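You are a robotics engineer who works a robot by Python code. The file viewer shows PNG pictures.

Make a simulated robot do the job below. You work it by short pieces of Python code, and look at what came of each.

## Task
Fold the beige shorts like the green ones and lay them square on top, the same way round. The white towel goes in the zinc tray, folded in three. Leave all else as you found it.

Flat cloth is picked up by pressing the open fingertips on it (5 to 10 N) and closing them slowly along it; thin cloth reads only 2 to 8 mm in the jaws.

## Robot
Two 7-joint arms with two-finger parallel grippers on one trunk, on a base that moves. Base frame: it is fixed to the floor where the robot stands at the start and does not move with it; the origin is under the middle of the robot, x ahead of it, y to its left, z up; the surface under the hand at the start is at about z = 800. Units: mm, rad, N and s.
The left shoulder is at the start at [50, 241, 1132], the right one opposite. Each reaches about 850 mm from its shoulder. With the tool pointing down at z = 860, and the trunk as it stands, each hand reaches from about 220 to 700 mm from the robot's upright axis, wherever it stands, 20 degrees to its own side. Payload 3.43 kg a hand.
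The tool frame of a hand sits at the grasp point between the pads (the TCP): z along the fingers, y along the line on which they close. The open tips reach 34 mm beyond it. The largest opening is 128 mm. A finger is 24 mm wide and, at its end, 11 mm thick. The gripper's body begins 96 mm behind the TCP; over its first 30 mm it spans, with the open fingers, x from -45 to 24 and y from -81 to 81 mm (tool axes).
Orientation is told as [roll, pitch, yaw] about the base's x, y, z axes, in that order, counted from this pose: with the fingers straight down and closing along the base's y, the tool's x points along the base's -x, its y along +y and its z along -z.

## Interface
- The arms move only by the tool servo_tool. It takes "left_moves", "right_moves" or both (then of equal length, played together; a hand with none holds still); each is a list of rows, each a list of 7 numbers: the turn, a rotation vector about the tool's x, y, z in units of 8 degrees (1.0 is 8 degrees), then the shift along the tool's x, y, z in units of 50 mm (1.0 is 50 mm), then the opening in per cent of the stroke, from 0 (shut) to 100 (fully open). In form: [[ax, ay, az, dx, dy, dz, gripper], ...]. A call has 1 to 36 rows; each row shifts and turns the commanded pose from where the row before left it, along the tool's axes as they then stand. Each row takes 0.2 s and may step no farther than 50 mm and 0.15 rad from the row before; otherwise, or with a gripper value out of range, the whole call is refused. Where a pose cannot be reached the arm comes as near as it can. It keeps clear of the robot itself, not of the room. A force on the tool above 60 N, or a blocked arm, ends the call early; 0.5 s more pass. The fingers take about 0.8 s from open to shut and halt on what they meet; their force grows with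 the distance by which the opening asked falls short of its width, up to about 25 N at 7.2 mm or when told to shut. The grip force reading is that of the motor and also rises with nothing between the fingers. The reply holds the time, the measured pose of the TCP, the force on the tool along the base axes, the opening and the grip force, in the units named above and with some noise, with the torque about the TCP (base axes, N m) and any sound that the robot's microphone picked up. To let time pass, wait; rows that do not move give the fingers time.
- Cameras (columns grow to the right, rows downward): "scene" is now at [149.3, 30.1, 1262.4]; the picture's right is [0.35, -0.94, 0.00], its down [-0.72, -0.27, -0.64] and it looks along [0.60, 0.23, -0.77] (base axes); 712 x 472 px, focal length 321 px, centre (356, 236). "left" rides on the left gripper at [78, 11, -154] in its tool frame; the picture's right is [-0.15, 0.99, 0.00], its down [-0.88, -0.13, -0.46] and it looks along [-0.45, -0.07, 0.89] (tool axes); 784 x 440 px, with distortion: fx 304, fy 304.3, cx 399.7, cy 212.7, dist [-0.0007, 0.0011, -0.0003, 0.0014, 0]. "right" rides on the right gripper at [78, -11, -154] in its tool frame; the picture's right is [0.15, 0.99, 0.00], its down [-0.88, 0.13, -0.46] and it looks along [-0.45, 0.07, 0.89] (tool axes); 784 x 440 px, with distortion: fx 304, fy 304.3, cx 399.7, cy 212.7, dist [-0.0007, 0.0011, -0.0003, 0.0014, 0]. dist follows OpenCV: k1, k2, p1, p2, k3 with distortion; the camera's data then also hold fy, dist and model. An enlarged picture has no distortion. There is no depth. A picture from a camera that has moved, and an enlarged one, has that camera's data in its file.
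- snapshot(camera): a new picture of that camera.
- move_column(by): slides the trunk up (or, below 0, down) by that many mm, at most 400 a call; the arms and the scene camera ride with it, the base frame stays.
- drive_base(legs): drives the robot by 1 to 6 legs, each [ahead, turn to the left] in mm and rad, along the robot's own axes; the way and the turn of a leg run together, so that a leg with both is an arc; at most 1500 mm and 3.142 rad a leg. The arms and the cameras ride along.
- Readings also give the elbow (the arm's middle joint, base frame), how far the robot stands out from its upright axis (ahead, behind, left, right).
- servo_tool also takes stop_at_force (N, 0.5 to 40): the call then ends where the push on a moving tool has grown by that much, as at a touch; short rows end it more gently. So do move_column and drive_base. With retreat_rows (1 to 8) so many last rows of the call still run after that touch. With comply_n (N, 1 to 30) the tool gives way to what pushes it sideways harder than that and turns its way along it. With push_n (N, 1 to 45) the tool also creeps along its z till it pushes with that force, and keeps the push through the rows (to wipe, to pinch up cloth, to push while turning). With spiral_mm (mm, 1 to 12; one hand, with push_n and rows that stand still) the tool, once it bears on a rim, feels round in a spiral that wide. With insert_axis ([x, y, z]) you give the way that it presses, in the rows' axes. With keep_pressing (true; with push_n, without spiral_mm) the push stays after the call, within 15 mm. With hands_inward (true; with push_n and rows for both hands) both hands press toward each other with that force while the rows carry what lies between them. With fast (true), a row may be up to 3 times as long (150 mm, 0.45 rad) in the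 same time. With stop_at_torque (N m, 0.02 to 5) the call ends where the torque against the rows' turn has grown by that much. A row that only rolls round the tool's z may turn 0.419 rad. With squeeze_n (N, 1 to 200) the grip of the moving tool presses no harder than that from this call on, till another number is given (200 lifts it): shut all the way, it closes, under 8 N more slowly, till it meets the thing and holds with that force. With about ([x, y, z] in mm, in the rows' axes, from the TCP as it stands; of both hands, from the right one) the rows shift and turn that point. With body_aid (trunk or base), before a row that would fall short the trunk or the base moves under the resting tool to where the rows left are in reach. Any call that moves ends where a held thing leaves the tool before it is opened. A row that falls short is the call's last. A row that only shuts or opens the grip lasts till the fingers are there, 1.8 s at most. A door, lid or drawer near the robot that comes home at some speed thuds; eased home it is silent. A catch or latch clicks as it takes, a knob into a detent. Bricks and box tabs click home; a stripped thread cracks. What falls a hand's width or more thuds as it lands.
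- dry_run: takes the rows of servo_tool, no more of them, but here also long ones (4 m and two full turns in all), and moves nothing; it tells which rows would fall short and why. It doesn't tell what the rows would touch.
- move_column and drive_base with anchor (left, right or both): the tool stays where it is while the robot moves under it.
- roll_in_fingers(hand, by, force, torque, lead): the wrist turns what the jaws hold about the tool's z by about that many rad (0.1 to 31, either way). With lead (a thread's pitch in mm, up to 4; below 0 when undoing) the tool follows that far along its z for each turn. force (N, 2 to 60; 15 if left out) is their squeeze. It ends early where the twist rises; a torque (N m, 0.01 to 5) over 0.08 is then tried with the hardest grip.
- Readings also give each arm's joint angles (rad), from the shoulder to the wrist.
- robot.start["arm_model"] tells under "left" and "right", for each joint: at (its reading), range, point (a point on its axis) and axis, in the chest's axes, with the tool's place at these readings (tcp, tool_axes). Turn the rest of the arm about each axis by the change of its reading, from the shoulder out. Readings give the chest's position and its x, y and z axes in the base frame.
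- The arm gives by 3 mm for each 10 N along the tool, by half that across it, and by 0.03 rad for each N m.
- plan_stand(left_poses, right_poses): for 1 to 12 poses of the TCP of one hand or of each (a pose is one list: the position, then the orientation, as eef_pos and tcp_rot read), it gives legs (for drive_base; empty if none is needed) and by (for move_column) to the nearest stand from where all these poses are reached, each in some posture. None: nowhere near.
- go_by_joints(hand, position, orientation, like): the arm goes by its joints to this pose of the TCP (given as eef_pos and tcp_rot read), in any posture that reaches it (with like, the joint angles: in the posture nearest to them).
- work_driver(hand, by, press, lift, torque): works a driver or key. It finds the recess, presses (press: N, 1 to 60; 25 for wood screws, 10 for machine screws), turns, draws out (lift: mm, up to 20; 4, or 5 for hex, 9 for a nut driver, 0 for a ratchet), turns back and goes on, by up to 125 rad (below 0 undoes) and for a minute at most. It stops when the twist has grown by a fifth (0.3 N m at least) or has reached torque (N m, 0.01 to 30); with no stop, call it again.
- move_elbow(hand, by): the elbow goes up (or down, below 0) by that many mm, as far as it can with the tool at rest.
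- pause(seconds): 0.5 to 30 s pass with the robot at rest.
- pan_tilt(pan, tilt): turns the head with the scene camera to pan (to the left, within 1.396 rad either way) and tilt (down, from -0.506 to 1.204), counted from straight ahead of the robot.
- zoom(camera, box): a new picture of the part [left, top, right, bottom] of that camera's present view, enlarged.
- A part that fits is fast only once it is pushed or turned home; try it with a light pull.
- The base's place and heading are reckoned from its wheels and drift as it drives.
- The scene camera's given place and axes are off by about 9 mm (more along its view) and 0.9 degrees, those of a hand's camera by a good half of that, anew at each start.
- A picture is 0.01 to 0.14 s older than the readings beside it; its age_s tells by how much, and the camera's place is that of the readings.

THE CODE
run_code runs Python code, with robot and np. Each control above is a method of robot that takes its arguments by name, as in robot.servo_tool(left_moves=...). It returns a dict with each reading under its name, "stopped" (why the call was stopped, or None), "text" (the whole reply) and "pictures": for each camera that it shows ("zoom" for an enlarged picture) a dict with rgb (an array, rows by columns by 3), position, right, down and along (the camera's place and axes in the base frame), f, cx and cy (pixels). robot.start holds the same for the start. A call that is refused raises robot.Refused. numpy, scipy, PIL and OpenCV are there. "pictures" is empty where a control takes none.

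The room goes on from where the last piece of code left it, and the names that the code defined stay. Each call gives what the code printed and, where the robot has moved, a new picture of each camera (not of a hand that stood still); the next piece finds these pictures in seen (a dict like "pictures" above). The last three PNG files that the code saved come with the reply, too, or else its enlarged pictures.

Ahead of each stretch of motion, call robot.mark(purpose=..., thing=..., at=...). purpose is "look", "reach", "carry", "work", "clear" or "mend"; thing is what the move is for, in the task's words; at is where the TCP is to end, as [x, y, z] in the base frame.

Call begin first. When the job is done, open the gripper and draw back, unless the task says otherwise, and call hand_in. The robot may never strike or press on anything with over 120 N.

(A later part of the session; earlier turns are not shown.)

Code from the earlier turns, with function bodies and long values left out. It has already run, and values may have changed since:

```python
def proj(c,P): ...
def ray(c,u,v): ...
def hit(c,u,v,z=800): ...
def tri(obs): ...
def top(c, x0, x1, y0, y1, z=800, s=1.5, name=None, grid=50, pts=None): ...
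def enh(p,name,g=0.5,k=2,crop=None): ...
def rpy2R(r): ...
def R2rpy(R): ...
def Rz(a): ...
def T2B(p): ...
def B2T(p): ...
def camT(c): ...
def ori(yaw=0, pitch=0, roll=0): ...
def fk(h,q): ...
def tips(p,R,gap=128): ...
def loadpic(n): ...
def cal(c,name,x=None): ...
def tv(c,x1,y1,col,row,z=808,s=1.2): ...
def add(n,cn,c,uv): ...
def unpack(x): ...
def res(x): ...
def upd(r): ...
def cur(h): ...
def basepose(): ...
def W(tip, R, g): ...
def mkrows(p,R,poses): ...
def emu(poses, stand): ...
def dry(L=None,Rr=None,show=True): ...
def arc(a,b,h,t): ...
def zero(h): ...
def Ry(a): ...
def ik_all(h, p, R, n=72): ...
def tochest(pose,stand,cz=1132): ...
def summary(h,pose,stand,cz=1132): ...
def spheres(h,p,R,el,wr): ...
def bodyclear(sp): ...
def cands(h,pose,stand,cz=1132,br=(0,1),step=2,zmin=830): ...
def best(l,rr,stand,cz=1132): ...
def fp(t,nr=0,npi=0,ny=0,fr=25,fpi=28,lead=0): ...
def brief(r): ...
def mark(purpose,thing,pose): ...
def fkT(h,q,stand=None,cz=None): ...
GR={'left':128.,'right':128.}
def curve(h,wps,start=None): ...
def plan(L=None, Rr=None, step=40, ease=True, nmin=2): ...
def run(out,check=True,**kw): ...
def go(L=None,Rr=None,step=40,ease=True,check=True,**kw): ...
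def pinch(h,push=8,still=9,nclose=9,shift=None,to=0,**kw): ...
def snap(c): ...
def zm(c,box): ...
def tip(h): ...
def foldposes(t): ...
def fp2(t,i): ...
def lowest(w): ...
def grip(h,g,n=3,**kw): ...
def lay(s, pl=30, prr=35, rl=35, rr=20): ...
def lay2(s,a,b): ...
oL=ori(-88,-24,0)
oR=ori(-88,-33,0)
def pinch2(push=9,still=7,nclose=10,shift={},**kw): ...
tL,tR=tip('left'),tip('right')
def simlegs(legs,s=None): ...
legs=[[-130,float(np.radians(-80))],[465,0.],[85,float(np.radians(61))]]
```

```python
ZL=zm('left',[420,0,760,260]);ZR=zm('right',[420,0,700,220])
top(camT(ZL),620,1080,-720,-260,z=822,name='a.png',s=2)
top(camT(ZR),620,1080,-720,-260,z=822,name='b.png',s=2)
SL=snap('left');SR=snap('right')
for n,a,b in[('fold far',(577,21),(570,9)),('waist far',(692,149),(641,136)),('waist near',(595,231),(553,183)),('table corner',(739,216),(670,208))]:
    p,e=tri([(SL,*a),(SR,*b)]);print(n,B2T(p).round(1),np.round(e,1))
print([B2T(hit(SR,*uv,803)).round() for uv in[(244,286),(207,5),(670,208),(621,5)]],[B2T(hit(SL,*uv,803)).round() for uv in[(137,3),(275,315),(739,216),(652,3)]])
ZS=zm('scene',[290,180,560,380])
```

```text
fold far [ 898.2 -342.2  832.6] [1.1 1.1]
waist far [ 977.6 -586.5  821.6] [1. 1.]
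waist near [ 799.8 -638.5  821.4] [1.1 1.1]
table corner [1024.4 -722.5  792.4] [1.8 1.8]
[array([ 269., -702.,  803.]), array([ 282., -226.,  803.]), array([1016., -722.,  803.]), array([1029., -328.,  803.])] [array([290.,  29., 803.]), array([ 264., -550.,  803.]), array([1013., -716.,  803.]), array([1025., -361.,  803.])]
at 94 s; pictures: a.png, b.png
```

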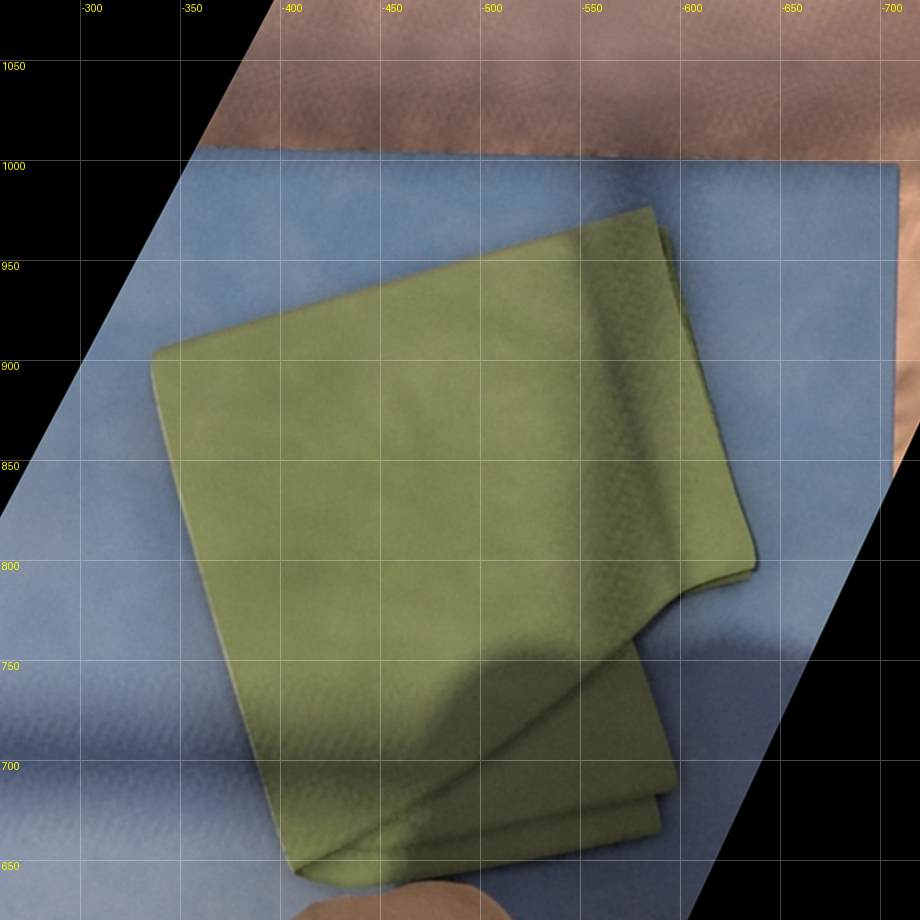

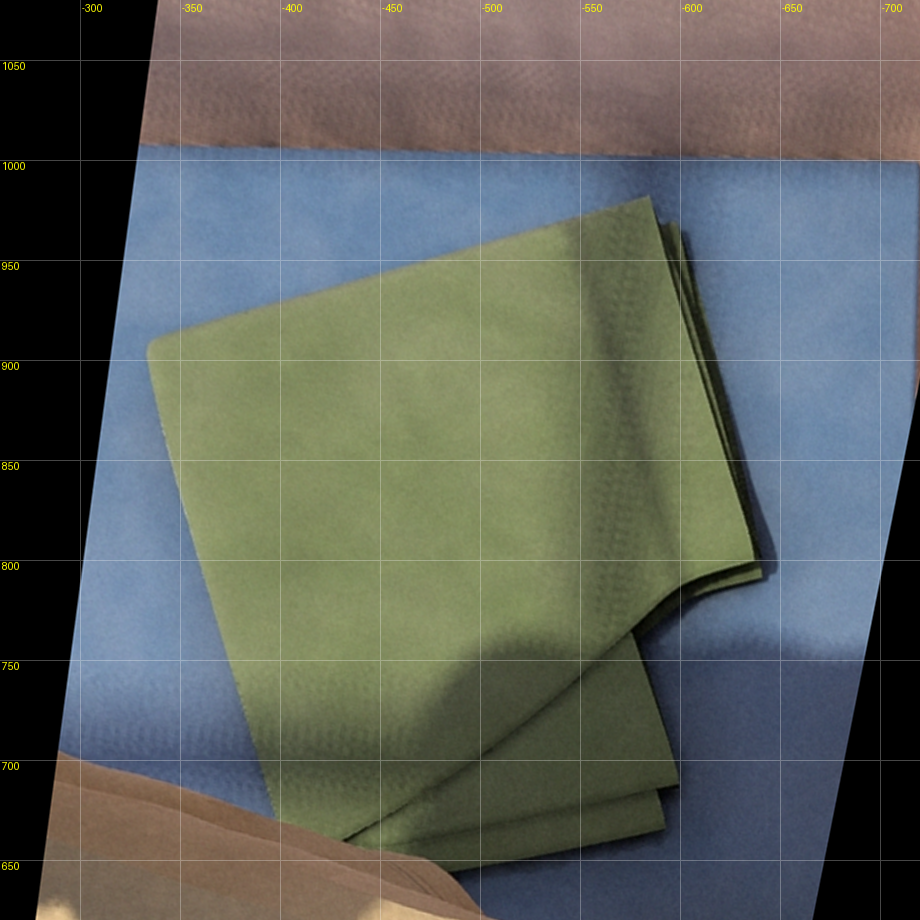

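```python
fa=np.radians(15.8);fv=np.array([np.cos(fa),np.sin(fa),0]);wv=np.array([np.sin(fa),-np.cos(fa),0])
gfar=np.array([904,-338,0.]);eL=gfar-33*fv+22*wv;eR=eL-195*fv;print(eL,eR,np.linalg.norm(tip('left')-tip('right')))
YW=15.8-180
def layp(w,z,pl,prr,rl,rr):
    o=wv*w+np.array([0,0,z]);return W(eL+o,ori(YW,-pl,rl),0),W(eR+o,ori(YW,-prr,rr),0)
mid=(tip('left')+tip('right'))/2;d=tip('left')-tip('right');a0=np.degrees(np.arctan2(d[1],d[0]));print(a0)
m1=(eL+eR)/2+wv*268+[0,0,1108]
def turnp(t):
    c=mid+(m1-mid)*t;a=a0+(15.8-a0)*t;v=Rz(np.radians(a))@[97.5,0,0]
    return W(c+v,ori(a-180,-(24+12*t),40*t),0),W(c-v,ori(a-180,-(33+6*t),15*t),0)
T=[turnp(t) for t in(.25,.5,.75,1)]
Ly=[layp(255,1072,36,39,40,15),layp(205,1030,35,39,38,15),layp(130,962,32,39,36,18),layp(60,895,30,39,36,22),layp(0,848,28,39,38,25)]
dry([x[0] for x in T+Ly],[x[1] for x in T+Ly]);
print([best(*x,basepose(),1217)[0] for x in T+Ly],[lowest(x) for x in Ly[-1]])
for prr,rr in((39,30),(45,35),(45,42),(50,42)):
    e=layp(0,848,28,prr,40,rr);print(prr,rr,lowest(e[0]),lowest(e[1]),best(*e,basepose(),1217),best(*e,basepose(),1100))
```

```text
[ 878.237 -368.154    0.   ] [ 690.604 -421.249    0.   ] 194.52515871799116
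71.76720614474351
right hand would fall short: row 9 (row 9: the arm would meet the robot's body; short by 62.0 mm and 0.052 rad; no clear posture reaches the last pose from here; it does with the tool turned by [0.157, -0.105, 0.192] rad about the base axes; with body_aid the robot looks for a place from which the rows are in reach)
[30, 30, 35, -999, 44, 42, 42, 42, -999] [872, 880]
39 30 868 870 (-999, None, None) (-999, None, None)
45 35 868 851 (-999, None, None) (-999, None, None)
45 42 868 838 (-999, None, None) (-999, None, None)
50 42 868 830 (-999, None, None) (-999, None, None)
at 94 s; pictures: scene
```

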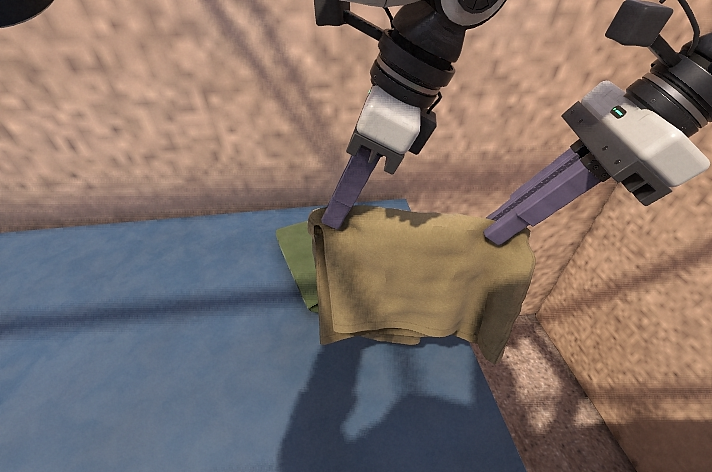

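```python
Ly=[layp(255,1072,36,39,40,15),layp(205,1030,35,39,38,14),layp(130,962,32,39,36,13),layp(60,895,30,39,36,12),layp(0,848,28,39,36,11)]
d=dry([x[0] for x in T+Ly],[x[1] for x in T+Ly])
if 'every row' in d['text']:
    mark('carry','beige shorts',T[-1][0])
    r=go([x[0] for x in T],[x[1] for x in T],step=28)
```

```text
right hand would fall short: row 9 (row 9: the arm would meet the robot's body; short by 21.0 mm and 0.0 rad; no clear posture reaches the last pose from here; it does with the base 100.0 mm ahead and 0.0 to the left and the trunk moved by -150.0; it does with the tool turned by [0.192, 0.052, 0.157] rad about the base axes; with body_aid the robot looks for a place from which the rows are in reach)
at 94 s; pictures: scene
```

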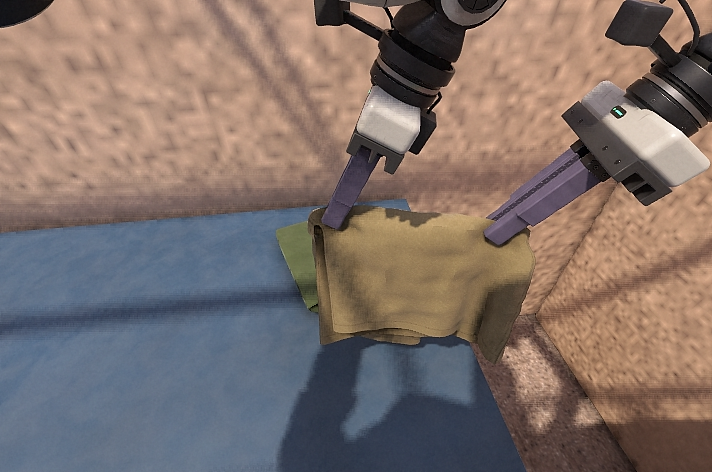

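```python
A=basepose()
def up_(ps,dz): return [(p+[0,0,dz],R,g) for p,R,g in ps]
for hd,dz,rr in((A[2],100,11),(A[2],100,0),(-15,0,20),(-15,0,28),(-10,0,33),(-10,80,35),(-5,80,40)):
    E=[layp(60,895,30,39,38,12),layp(0,848,30,39,40,rr)]
    print(hd,dz,rr,end=': ')
    dry([x[0] for x in T+Ly[:4]]+up_(emu([x[0] for x in E],(A[0],A[1],hd)),dz),[x[1] for x in T+Ly[:4]]+up_(emu([x[1] for x in E],(A[0],A[1],hd)),dz));
```

```text
-26.81307356545118 100 11: every row is in reach
-26.81307356545118 100 0: every row is in reach
-15 0 20: every row is in reach
-15 0 28: every row is in reach
-10 0 33: every row is in reach
-10 80 35: every row is in reach
-5 80 40: every row is in reach
at 94 s; pictures: scene
```

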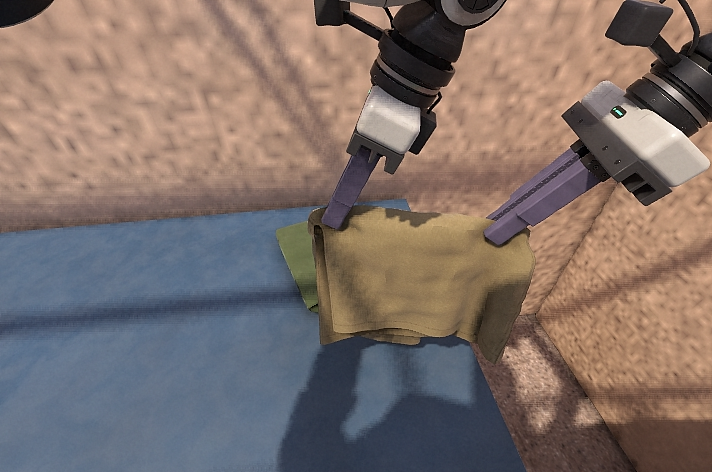

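```python
mark('carry','beige shorts',T[-1][0])
r=go([x[0] for x in T],[x[1] for x in T],step=28)
ZS=zm('scene',[260,130,500,340])
```

```text
t=98.8 stopped=None base=[95.2, -398.8, -26.8] chestz=1216.4
 left: tip=[949.2, -624.8, 1105.9] z_axis=[0.71, -0.33, -0.62] F=[-1.5, -0.7, -0.1] gap=6.3 gf=13.5 q=[1.682, -0.045, -1.841, 0.127, 1.637, -0.771, -1.906] elbow=[506.0, -372.0, 1246.0]
 right: tip=[763.1, -680.5, 1108.7] z_axis=[0.66, -0.02, -0.75] F=[-0.4, -0.2, -1.4] gap=6.6 gf=14.4 q=[1.559, 0.019, -1.147, 0.92, -2.136, 1.232, 0.016] elbow=[312.0, -764.0, 1221.0]
left joints allow a turn about the tool's z of: [0.0, 0.0]
right joints allow a turn about the tool's z of: [3.316, -2.967]
stops so far: 1
at 99 s; pictures: scene, right, left, 147_zoom.png
```

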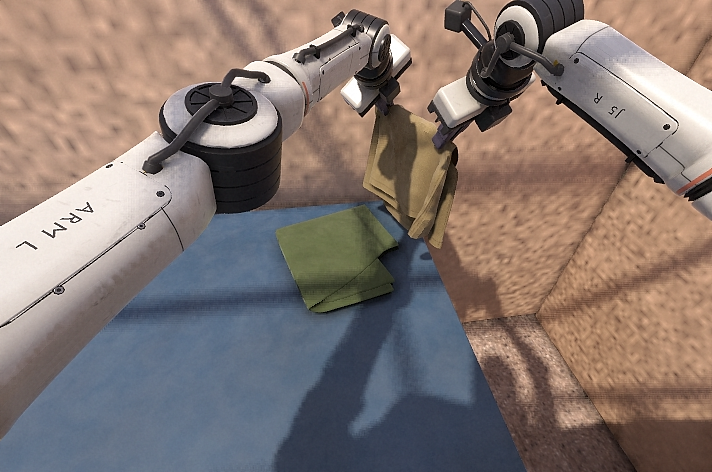

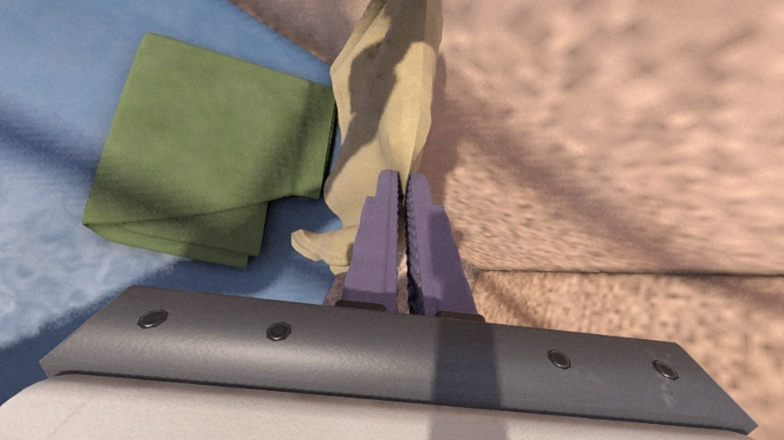

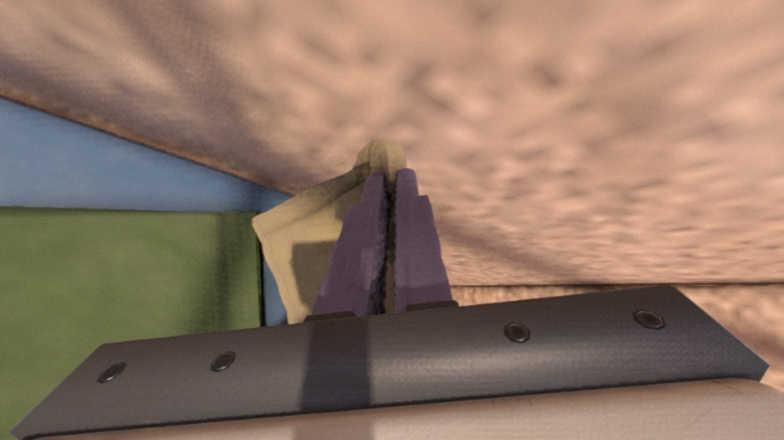

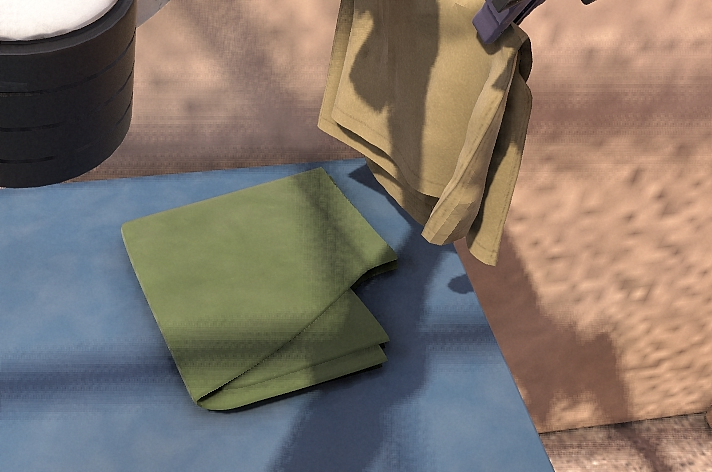

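```python
def layp(w,z,pl,prr,rl,rr,f=0):
    o=wv*w+fv*f+np.array([0,0,z]);return W(eL+o,ori(YW,-pl,rl),0),W(eR+o,ori(YW,-prr,rr),0)
Ly=[layp(252,1070,36,39,40,15,-10),layp(208,1026,35,39,38,14,-28)]
mark('carry','beige shorts',Ly[-1][0])
r=go([x[0] for x in Ly],[x[1] for x in Ly],step=16)
ZS=zm('scene',[260,150,480,330])
```

```text
t=101.6 stopped=None base=[95.2, -398.8, -26.8] chestz=1216.7
 left: tip=[909.5, -576.3, 1027.5] z_axis=[0.69, -0.33, -0.64] F=[-1.2, 0.1, 0.4] gap=6.3 gf=12.9 q=[1.768, 0.379, -2.059, 1.016, 1.229, -0.667, -1.213] elbow=[551.0, -247.0, 1265.0]
 right: tip=[720.5, -628.3, 1024.9] z_axis=[0.66, -0.01, -0.76] F=[2.4, 0.0, -0.7] gap=6.4 gf=14.5 q=[1.379, 0.105, -1.237, 1.276, -2.29, 1.237, 0.305] elbow=[297.0, -785.0, 1164.0]
left joints allow a turn about the tool's z of: [1.745, -5.411]
right joints allow a turn about the tool's z of: [2.967, -3.491]
stops so far: 1
at 102 s; pictures: scene, right, left, 151_zoom.png
```

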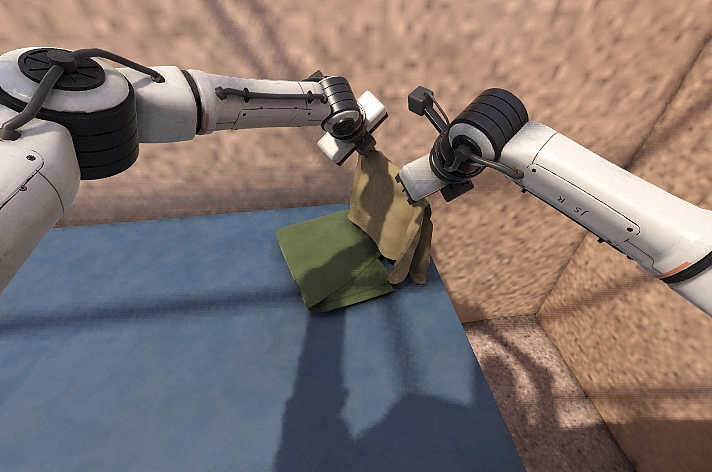

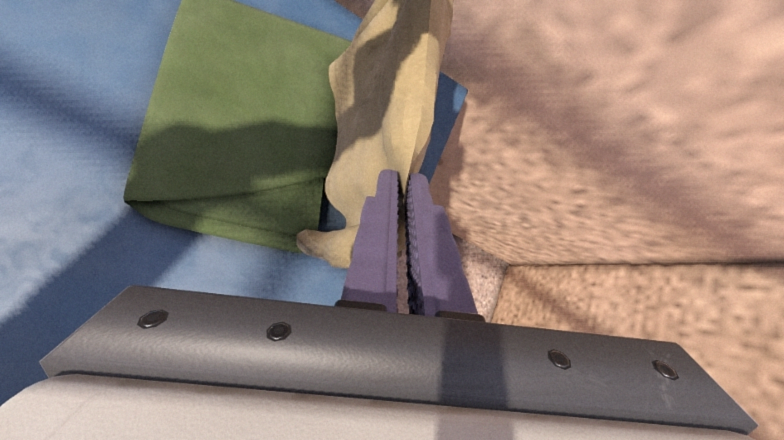

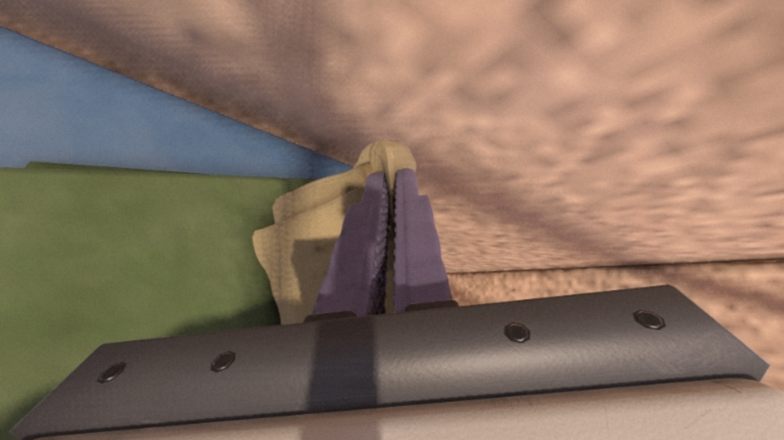

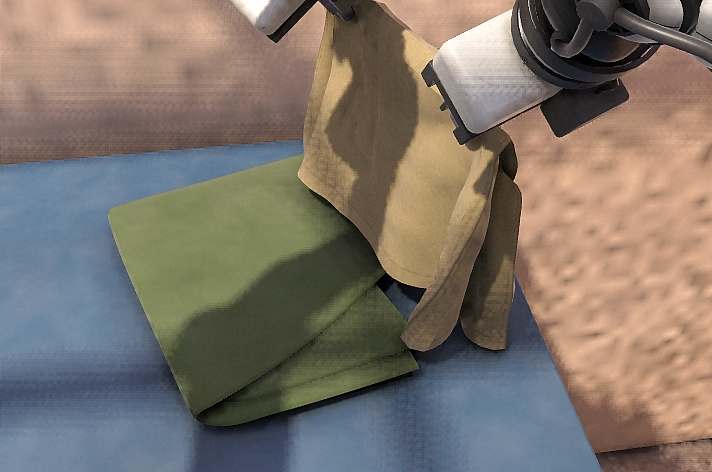

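```python
Ly=[layp(196,992,35,39,38,14,-30),layp(150,972,33,39,37,13,-10),layp(122,950,32,39,36,13,0)]
mark('carry','beige shorts',Ly[-1][0])
r=go([x[0] for x in Ly],[x[1] for x in Ly],step=14)
ZS=zm('scene',[260,150,480,330])
```

```text
t=105.0 stopped=None base=[95.2, -398.8, -26.8] chestz=1217.3
 left: tip=[911.3, -485.7, 950.5] z_axis=[0.64, -0.34, -0.69] F=[-1.1, -0.6, -1.7] gap=6.2 gf=13.9 q=[1.702, 0.599, -2.117, 1.157, 1.201, -0.536, -1.271] elbow=[556.0, -180.0, 1242.0]
 right: tip=[723.6, -538.2, 951.0] z_axis=[0.66, 0.0, -0.75] F=[1.4, -1.2, -0.9] gap=6.4 gf=14.6 q=[1.269, -0.084, -1.347, 1.182, -2.45, 1.155, 0.461] elbow=[313.0, -727.0, 1130.0]
left joints allow a turn about the tool's z of: [1.745, -5.76]
right joints allow a turn about the tool's z of: [2.793, -3.84]
stops so far: 1
at 105 s; pictures: scene, right, left, 155_zoom.png
```

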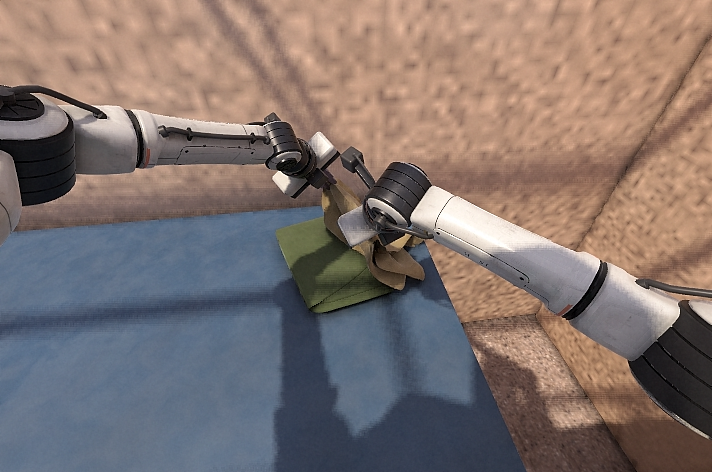

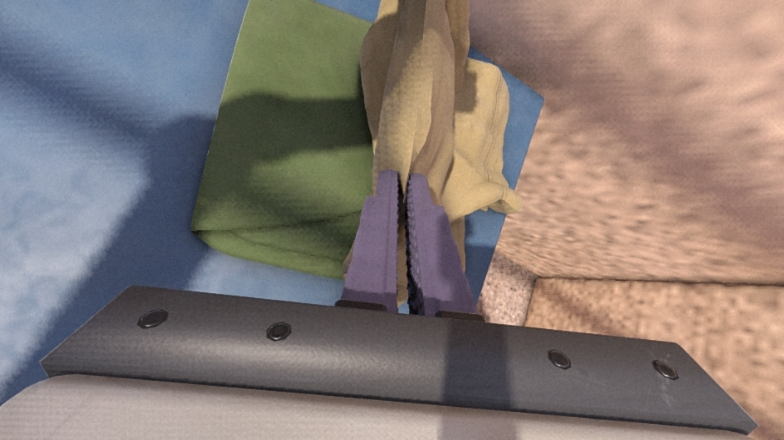

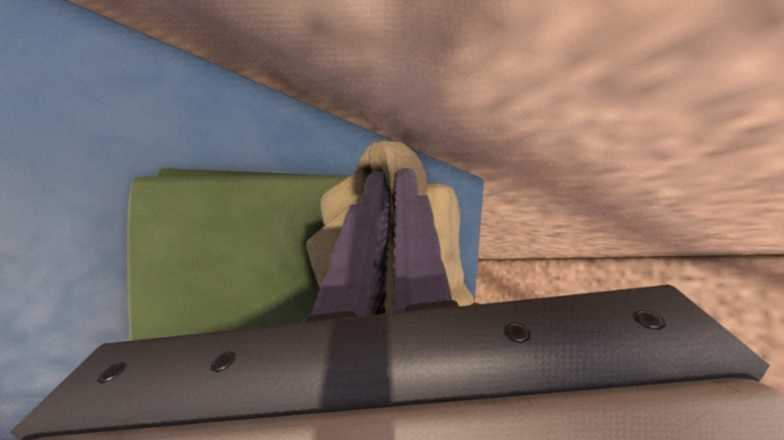

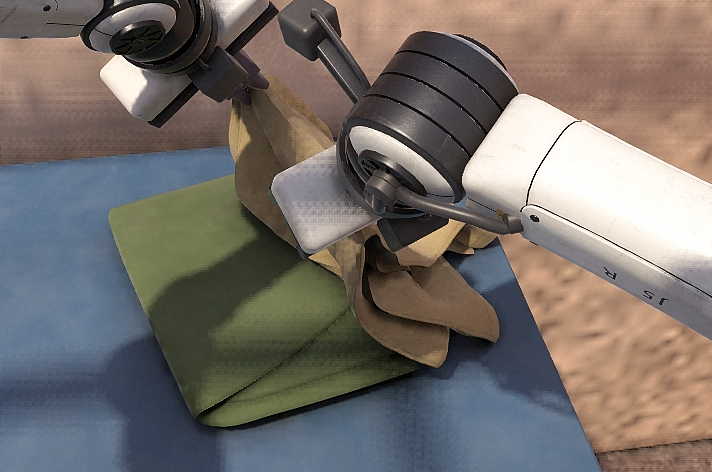

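```python
Ly=[layp(55,893,30,39,38,12,0)]
mark('carry','beige shorts',layp(0,848,30,39,40,33)[0])
r=go([x[0] for x in Ly],[x[1] for x in Ly],step=16)
r=brief(robot.drive_base(legs=[[0,float(np.radians(16))]],anchor='both'))
SL=snap('left');SR=snap('right');SS=snap('scene')
top(camT(SL),600,1060,-740,-280,z=826,name='a.png',s=2)
top(camT(SR),600,1060,-740,-280,z=826,name='b.png',s=2)
```

```text
t=107.6 stopped=None base=[95.2, -398.8, -26.8] chestz=1217.6
 left: tip=[893.2, -421.3, 893.5] z_axis=[0.63, -0.38, -0.68] F=[-3.0, -0.9, -1.9] gap=6.2 gf=14.8 q=[1.628, 0.787, -2.157, 1.299, 0.983, -0.384, -1.124] elbow=[546.0, -123.0, 1220.0]
 right: tip=[706.1, -473.8, 894.1] z_axis=[0.65, 0.02, -0.76] F=[-2.4, 1.5, -1.1] gap=6.4 gf=13.7 q=[1.196, -0.201, -1.468, 1.119, -2.529, 1.1, 0.623] elbow=[316.0, -688.0, 1110.0]
left joints allow a turn about the tool's z of: [2.269, -5.934]
right joints allow a turn about the tool's z of: [1.222, -3.316]
stops so far: 1
t=111.0 stopped=None base=[93.7, -395.2, -10.3] chestz=1217.5
 left: tip=[892.9, -415.4, 893.5] z_axis=[0.63, -0.37, -0.68] F=[-1.8, -1.2, -0.9] gap=6.2 gf=14.7 q=[1.513, 0.283, -2.059, 0.841, 1.546, -0.368, -1.719] elbow=[495.0, -155.0, 1191.0]
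 right: tip=[706.4, -469.9, 893.9] z_axis=[0.65, 0.02, -0.76] F=[-0.5, 0.3, -0.8] gap=6.4 gf=14.7 q=[1.169, 0.182, -1.429, 1.477, -2.606, 1.264, 0.826] elbow=[373.0, -730.0, 1100.0]
stops so far: 1
at 111 s; pictures: scene, right, left, a.png, b.png
```

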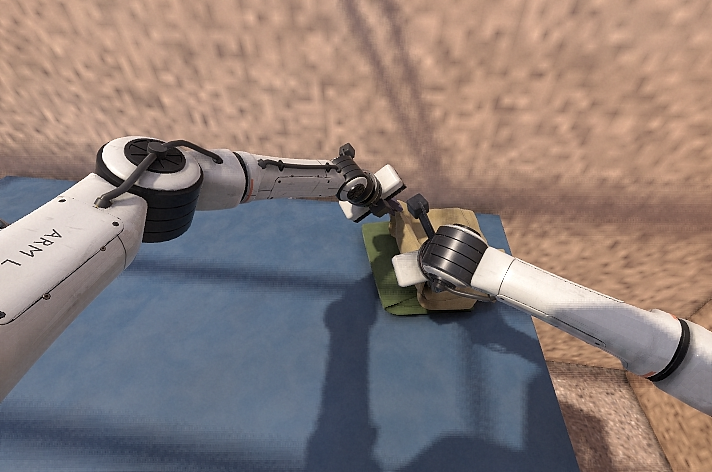

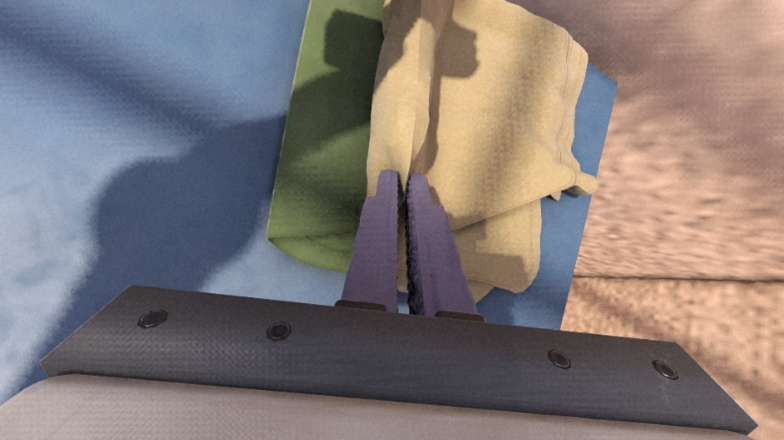

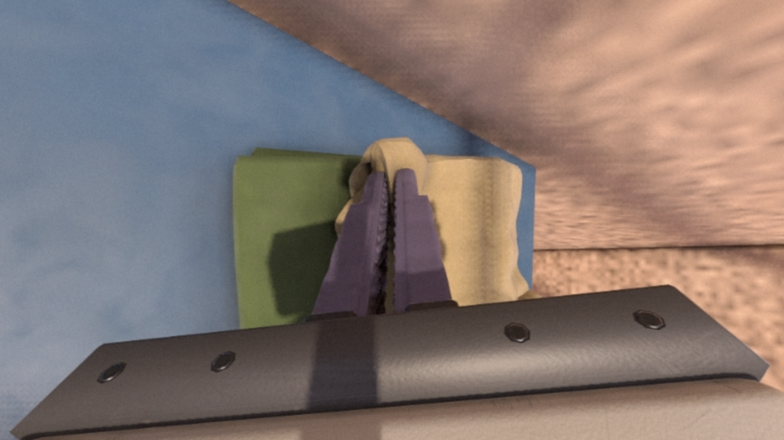

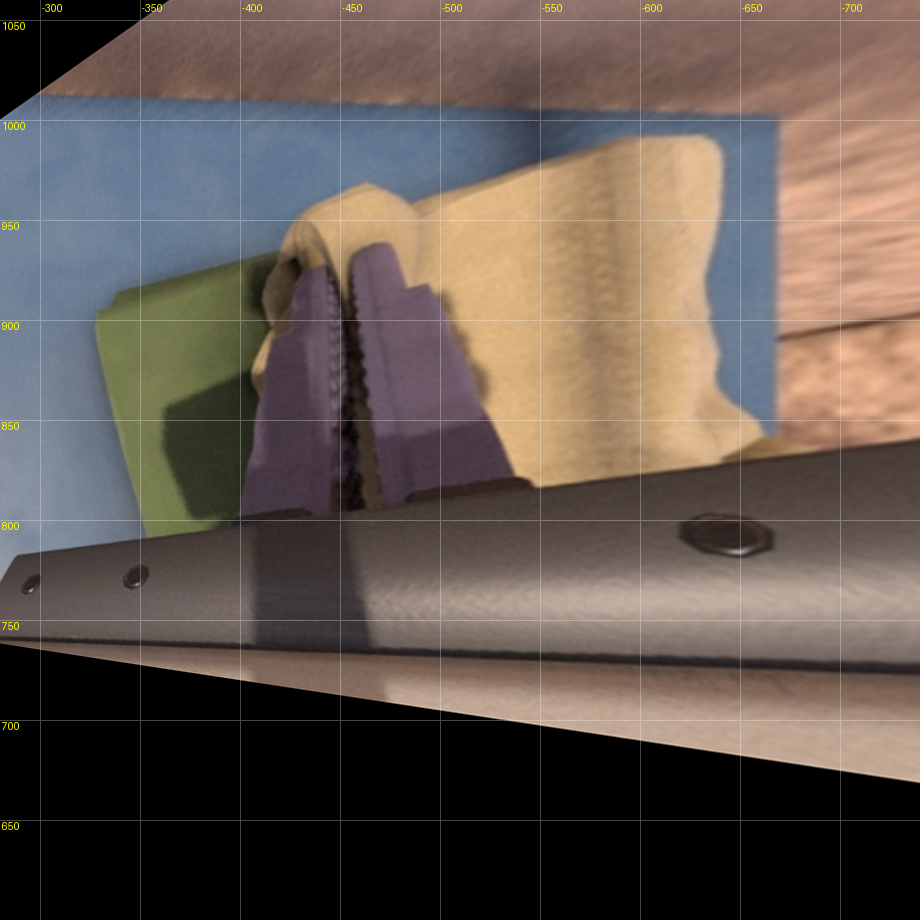

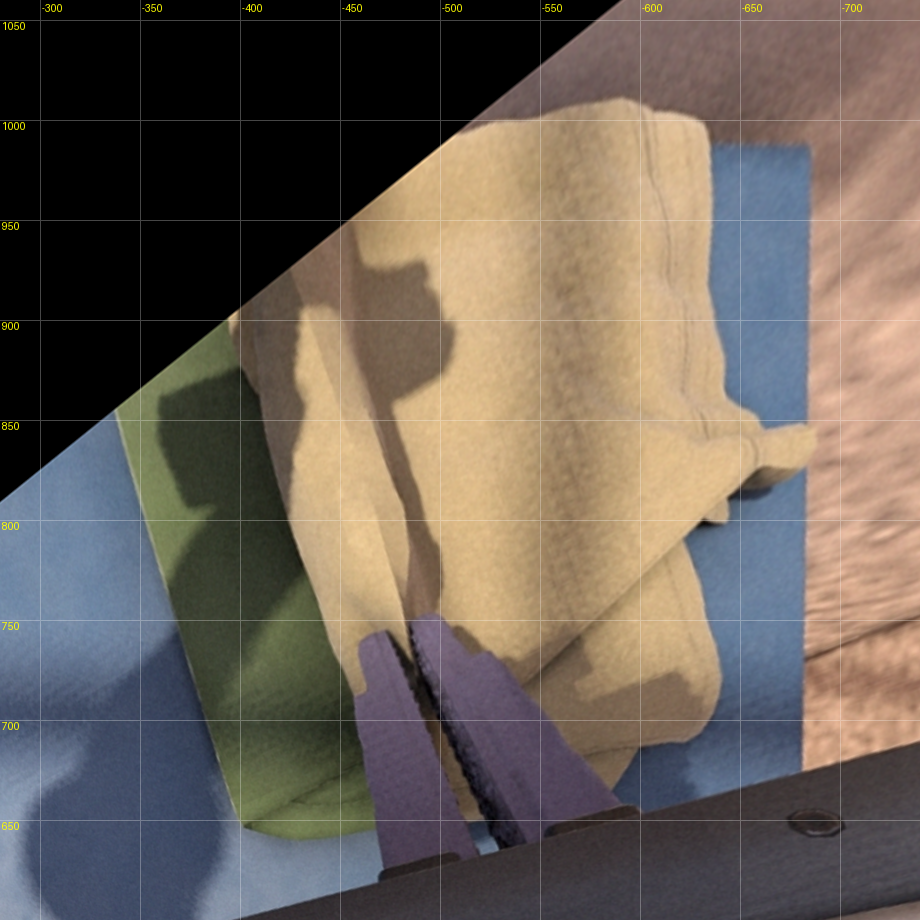

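```python
gfar=np.array([904,-330,0.]);eL=gfar-36*fv+8*wv;eR=eL-194*fv
Ly=[layp(25,868,30,39,39,24),layp(0,850,30,39,41,33)]
mark('carry','beige shorts',Ly[-1][0])
r=go([x[0] for x in Ly],[x[1] for x in Ly],step=16)
if r:
    SL=snap('left');SR=snap('right');SS=snap('scene')
    top(camT(SL),600,1060,-740,-280,z=832,name='a.png',s=2,pts=[[904,-330],[978,-579],[798,-630],[646,-400],[687,-592],[665,-584]])
    top(camT(SR),600,1060,-740,-280,z=832,name='b.png',s=2,pts=[[904,-330],[978,-579],[798,-630],[646,-400],[687,-592],[665,-584]])
```

```text
t=113.7 stopped=None base=[93.6, -395.2, -10.3] chestz=1218.4
 left: tip=[871.4, -348.1, 849.9] z_axis=[0.64, -0.41, -0.65] F=[-0.8, -2.4, -0.2] gap=6.2 gf=15.0 q=[1.435, 0.499, -2.042, 1.018, 1.372, -0.211, -1.642] elbow=[482.0, -88.0, 1171.0]
 right: tip=[685.1, -399.9, 849.6] z_axis=[0.72, -0.24, -0.65] F=[-1.1, 0.2, -0.4] gap=6.4 gf=14.1 q=[1.276, -0.243, -1.885, 1.152, -2.625, 1.384, 1.047] elbow=[393.0, -602.0, 1126.0]
left joints allow a turn about the tool's z of: [5.934, -5.76]
right joints allow a turn about the tool's z of: [2.094, -1.047]
stops so far: 1
at 114 s; pictures: scene, right, left, a.png, b.png
```

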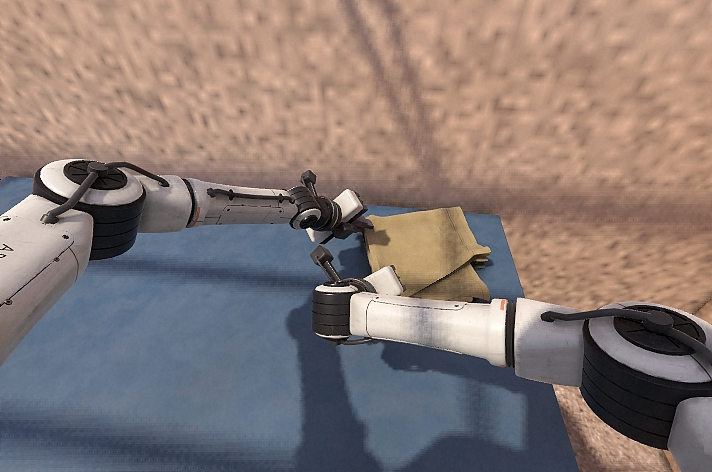

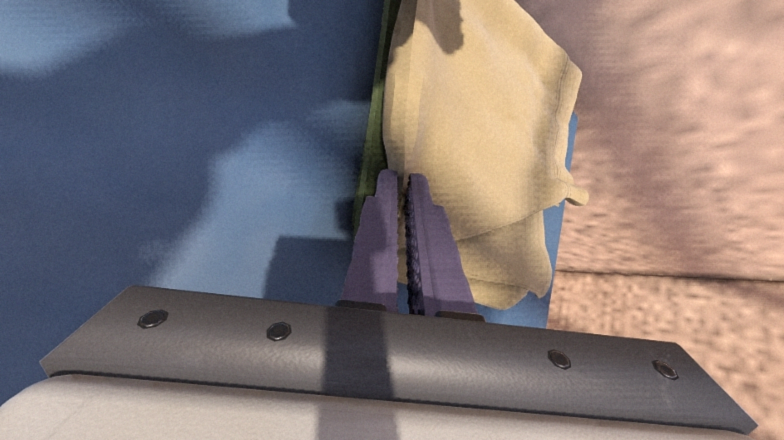

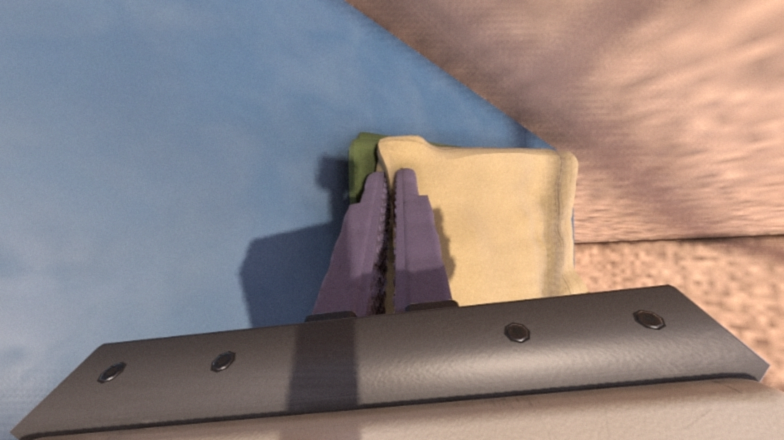

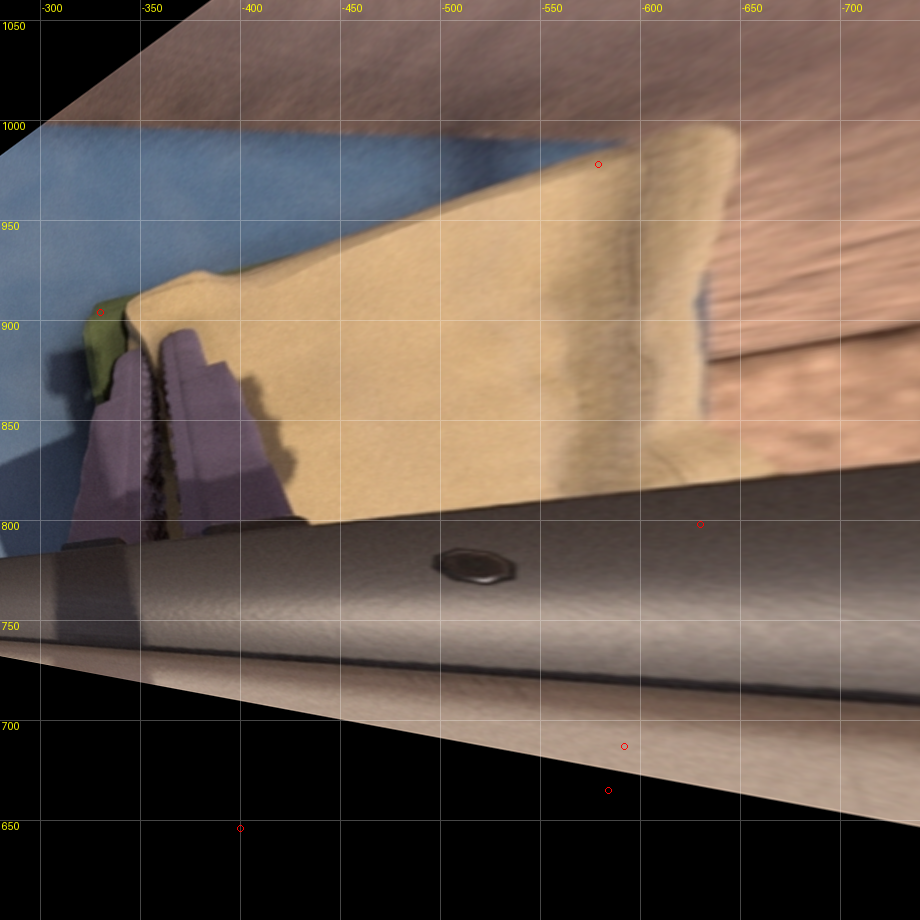

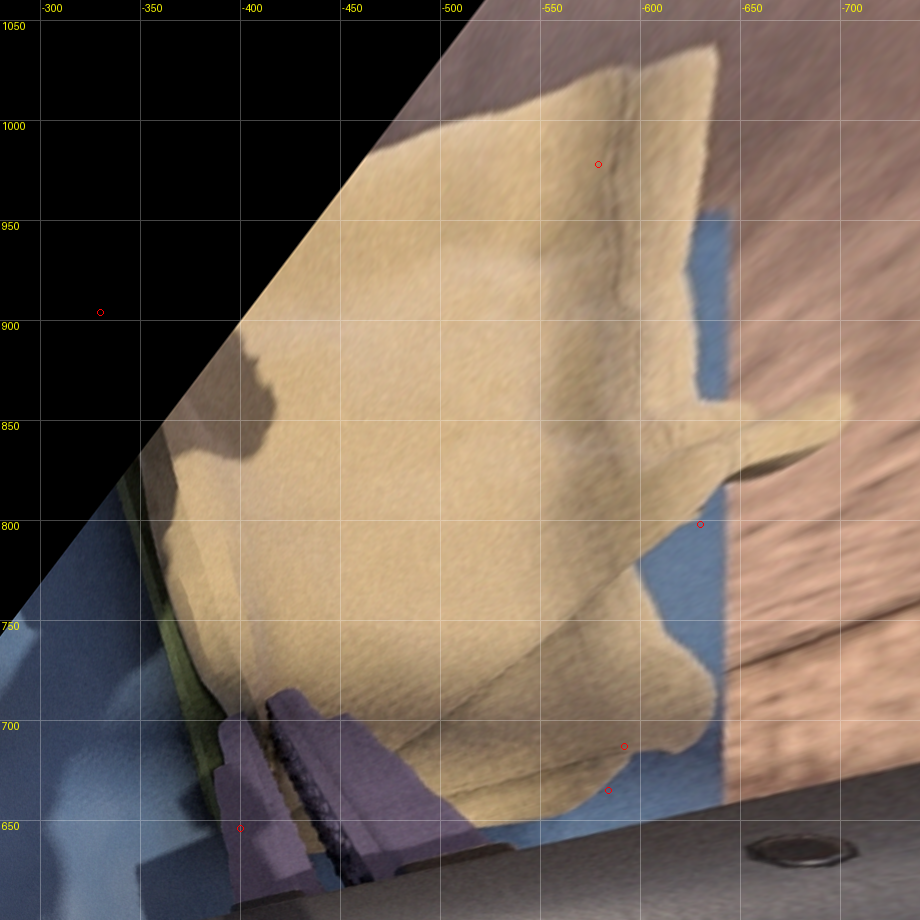

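```python
ZS=zm('scene',[350,190,520,303])
def fw(p): q=B2T(p)-gfar;return np.array([q@fv,q@wv,q[2]]).round()
p,e=tri([(SS,459.5,207),(SR,581,72),(SL,575,156)]);print('waist far',fw(p),np.round(e,1))
p,e=tri([(SS,491,251),(SR,587,201)]);print('pucker',fw(p),np.round(e,1))
print('green',[fw(T2B([*q,822])).tolist() for q in[[904,-330],[978,-579],[798,-630],[646,-400],[687,-592],[665,-584]]])
ZR=zm('right',[440,40,640,330])
```

```text
waist far [ -5. 264. 858.] [1.7 0.9 1.1]
pucker [-177.  267.  861.] [0.5 0.5]
green [[-0.0, -0.0, 822.0], [3.0, 260.0, 822.0], [-184.0, 260.0, 822.0], [-267.0, -3.0, 822.0], [-280.0, 193.0, 822.0], [-299.0, 179.0, 822.0]]
at 114 s; pictures: 170_zoom.png, 171_zoom.png
```

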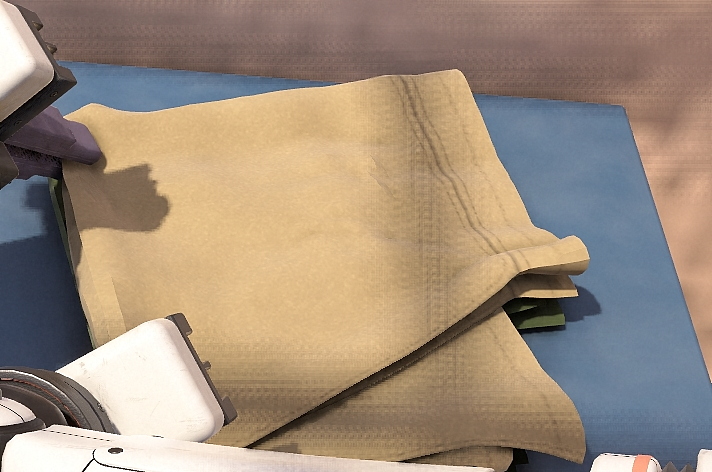

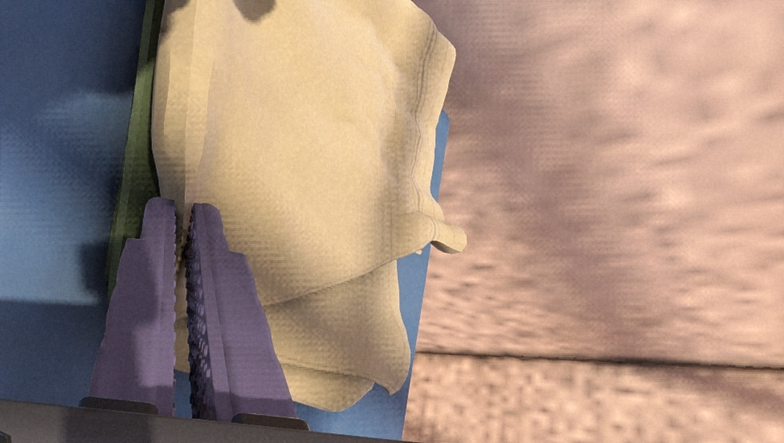

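```python
Ly=[layp(-22,872,30,39,38,28),layp(-45,935,28,36,28,15)]
wl=[(x[0][0],x[0][1],g) for x,g in zip(Ly,(28,50))];wr=[(x[1][0],x[1][1],g) for x,g in zip(Ly,(28,50))]
d=dry(wl,wr)
mark('clear','beige shorts',wl[-1])
r=upd(robot.servo_tool(left_moves=[[0,0,0,0,0,0,20]]*2,right_moves=[[0,0,0,0,0,0,20]]*2,squeeze_n=200));GR['left']=GR['right']=25.6
r=go(wl,wr,step=22)
ZS=zm('scene',[340,190,520,330])
```

```text
every row is in reach
t=116.4 stopped=None base=[93.6, -395.2, -10.3] chestz=1218.4
 left: tip=[859.3, -304.4, 935.1] z_axis=[0.56, -0.27, -0.78] F=[0.1, 0.8, 0.5] gap=50.3 gf=0.0 q=[1.677, 0.59, -2.026, 1.175, 1.534, -0.607, -1.857] elbow=[477.0, -61.0, 1238.0]
 right: tip=[672.9, -356.7, 935.0] z_axis=[0.62, -0.04, -0.78] F=[-1.5, -0.2, -1.1] gap=50.0 gf=0.1 q=[1.395, -0.161, -1.606, 1.311, -2.407, 1.403, 1.012] elbow=[405.0, -628.0, 1165.0]
left joints allow a turn about the tool's z of: [1.047, -4.887]
right joints allow a turn about the tool's z of: [2.269, -3.84]
stops so far: 1
at 116 s; pictures: scene, right, left, 176_zoom.png
```

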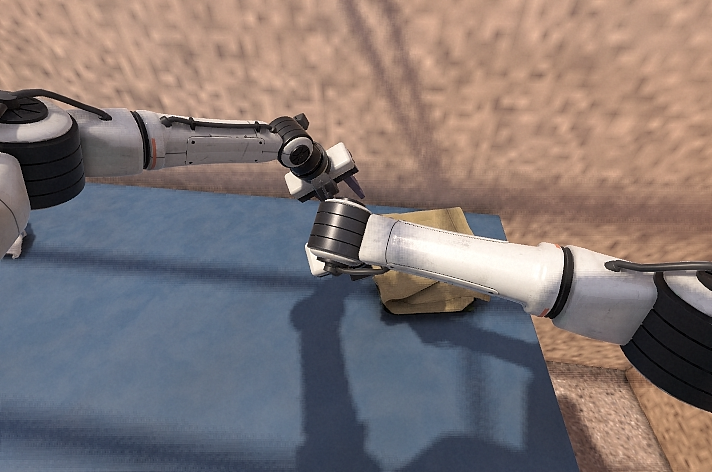

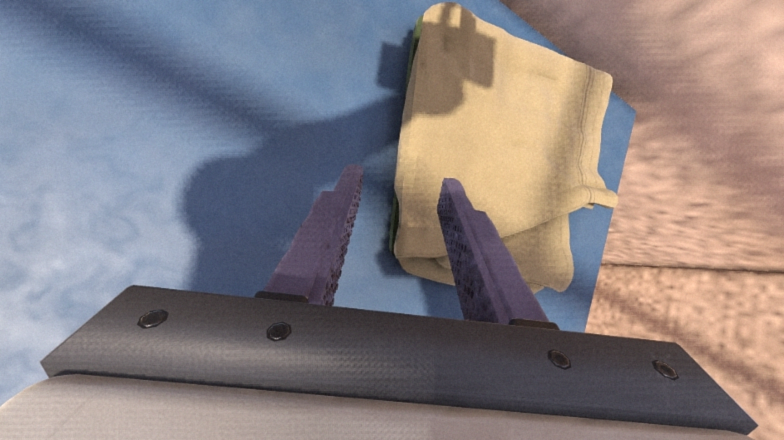

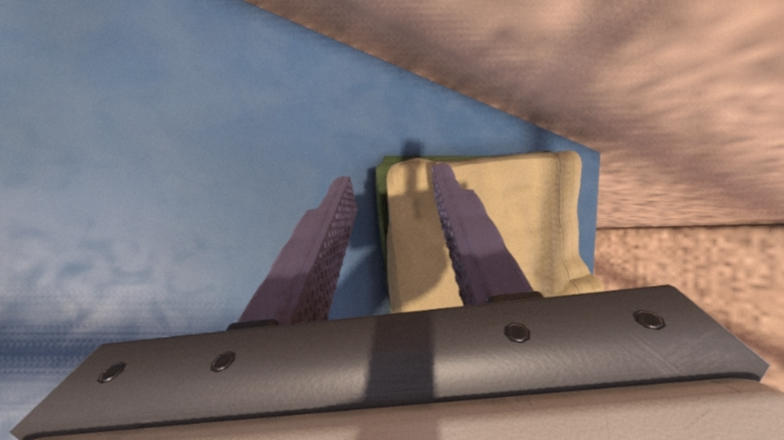

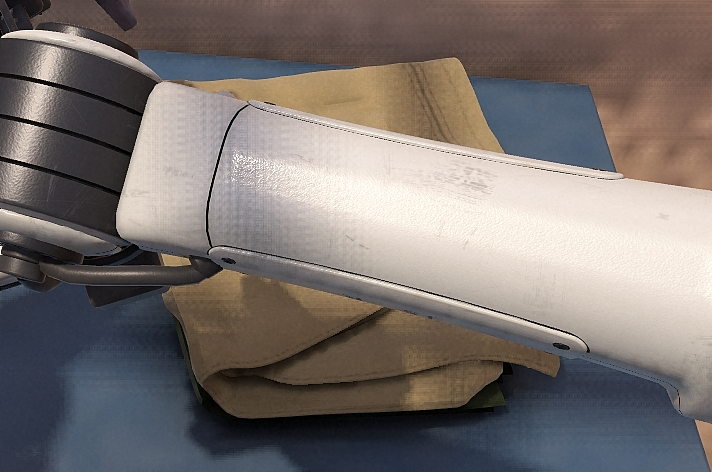

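```python
ZR=zm('right',[540,160,640,240]);ZR2=zm('right',[380,0,650,300]);ZL=zm('left',[520,230,640,310])
```

```text
at 116 s; pictures: 178_zoom.png, 179_zoom.png, 180_zoom.png
```

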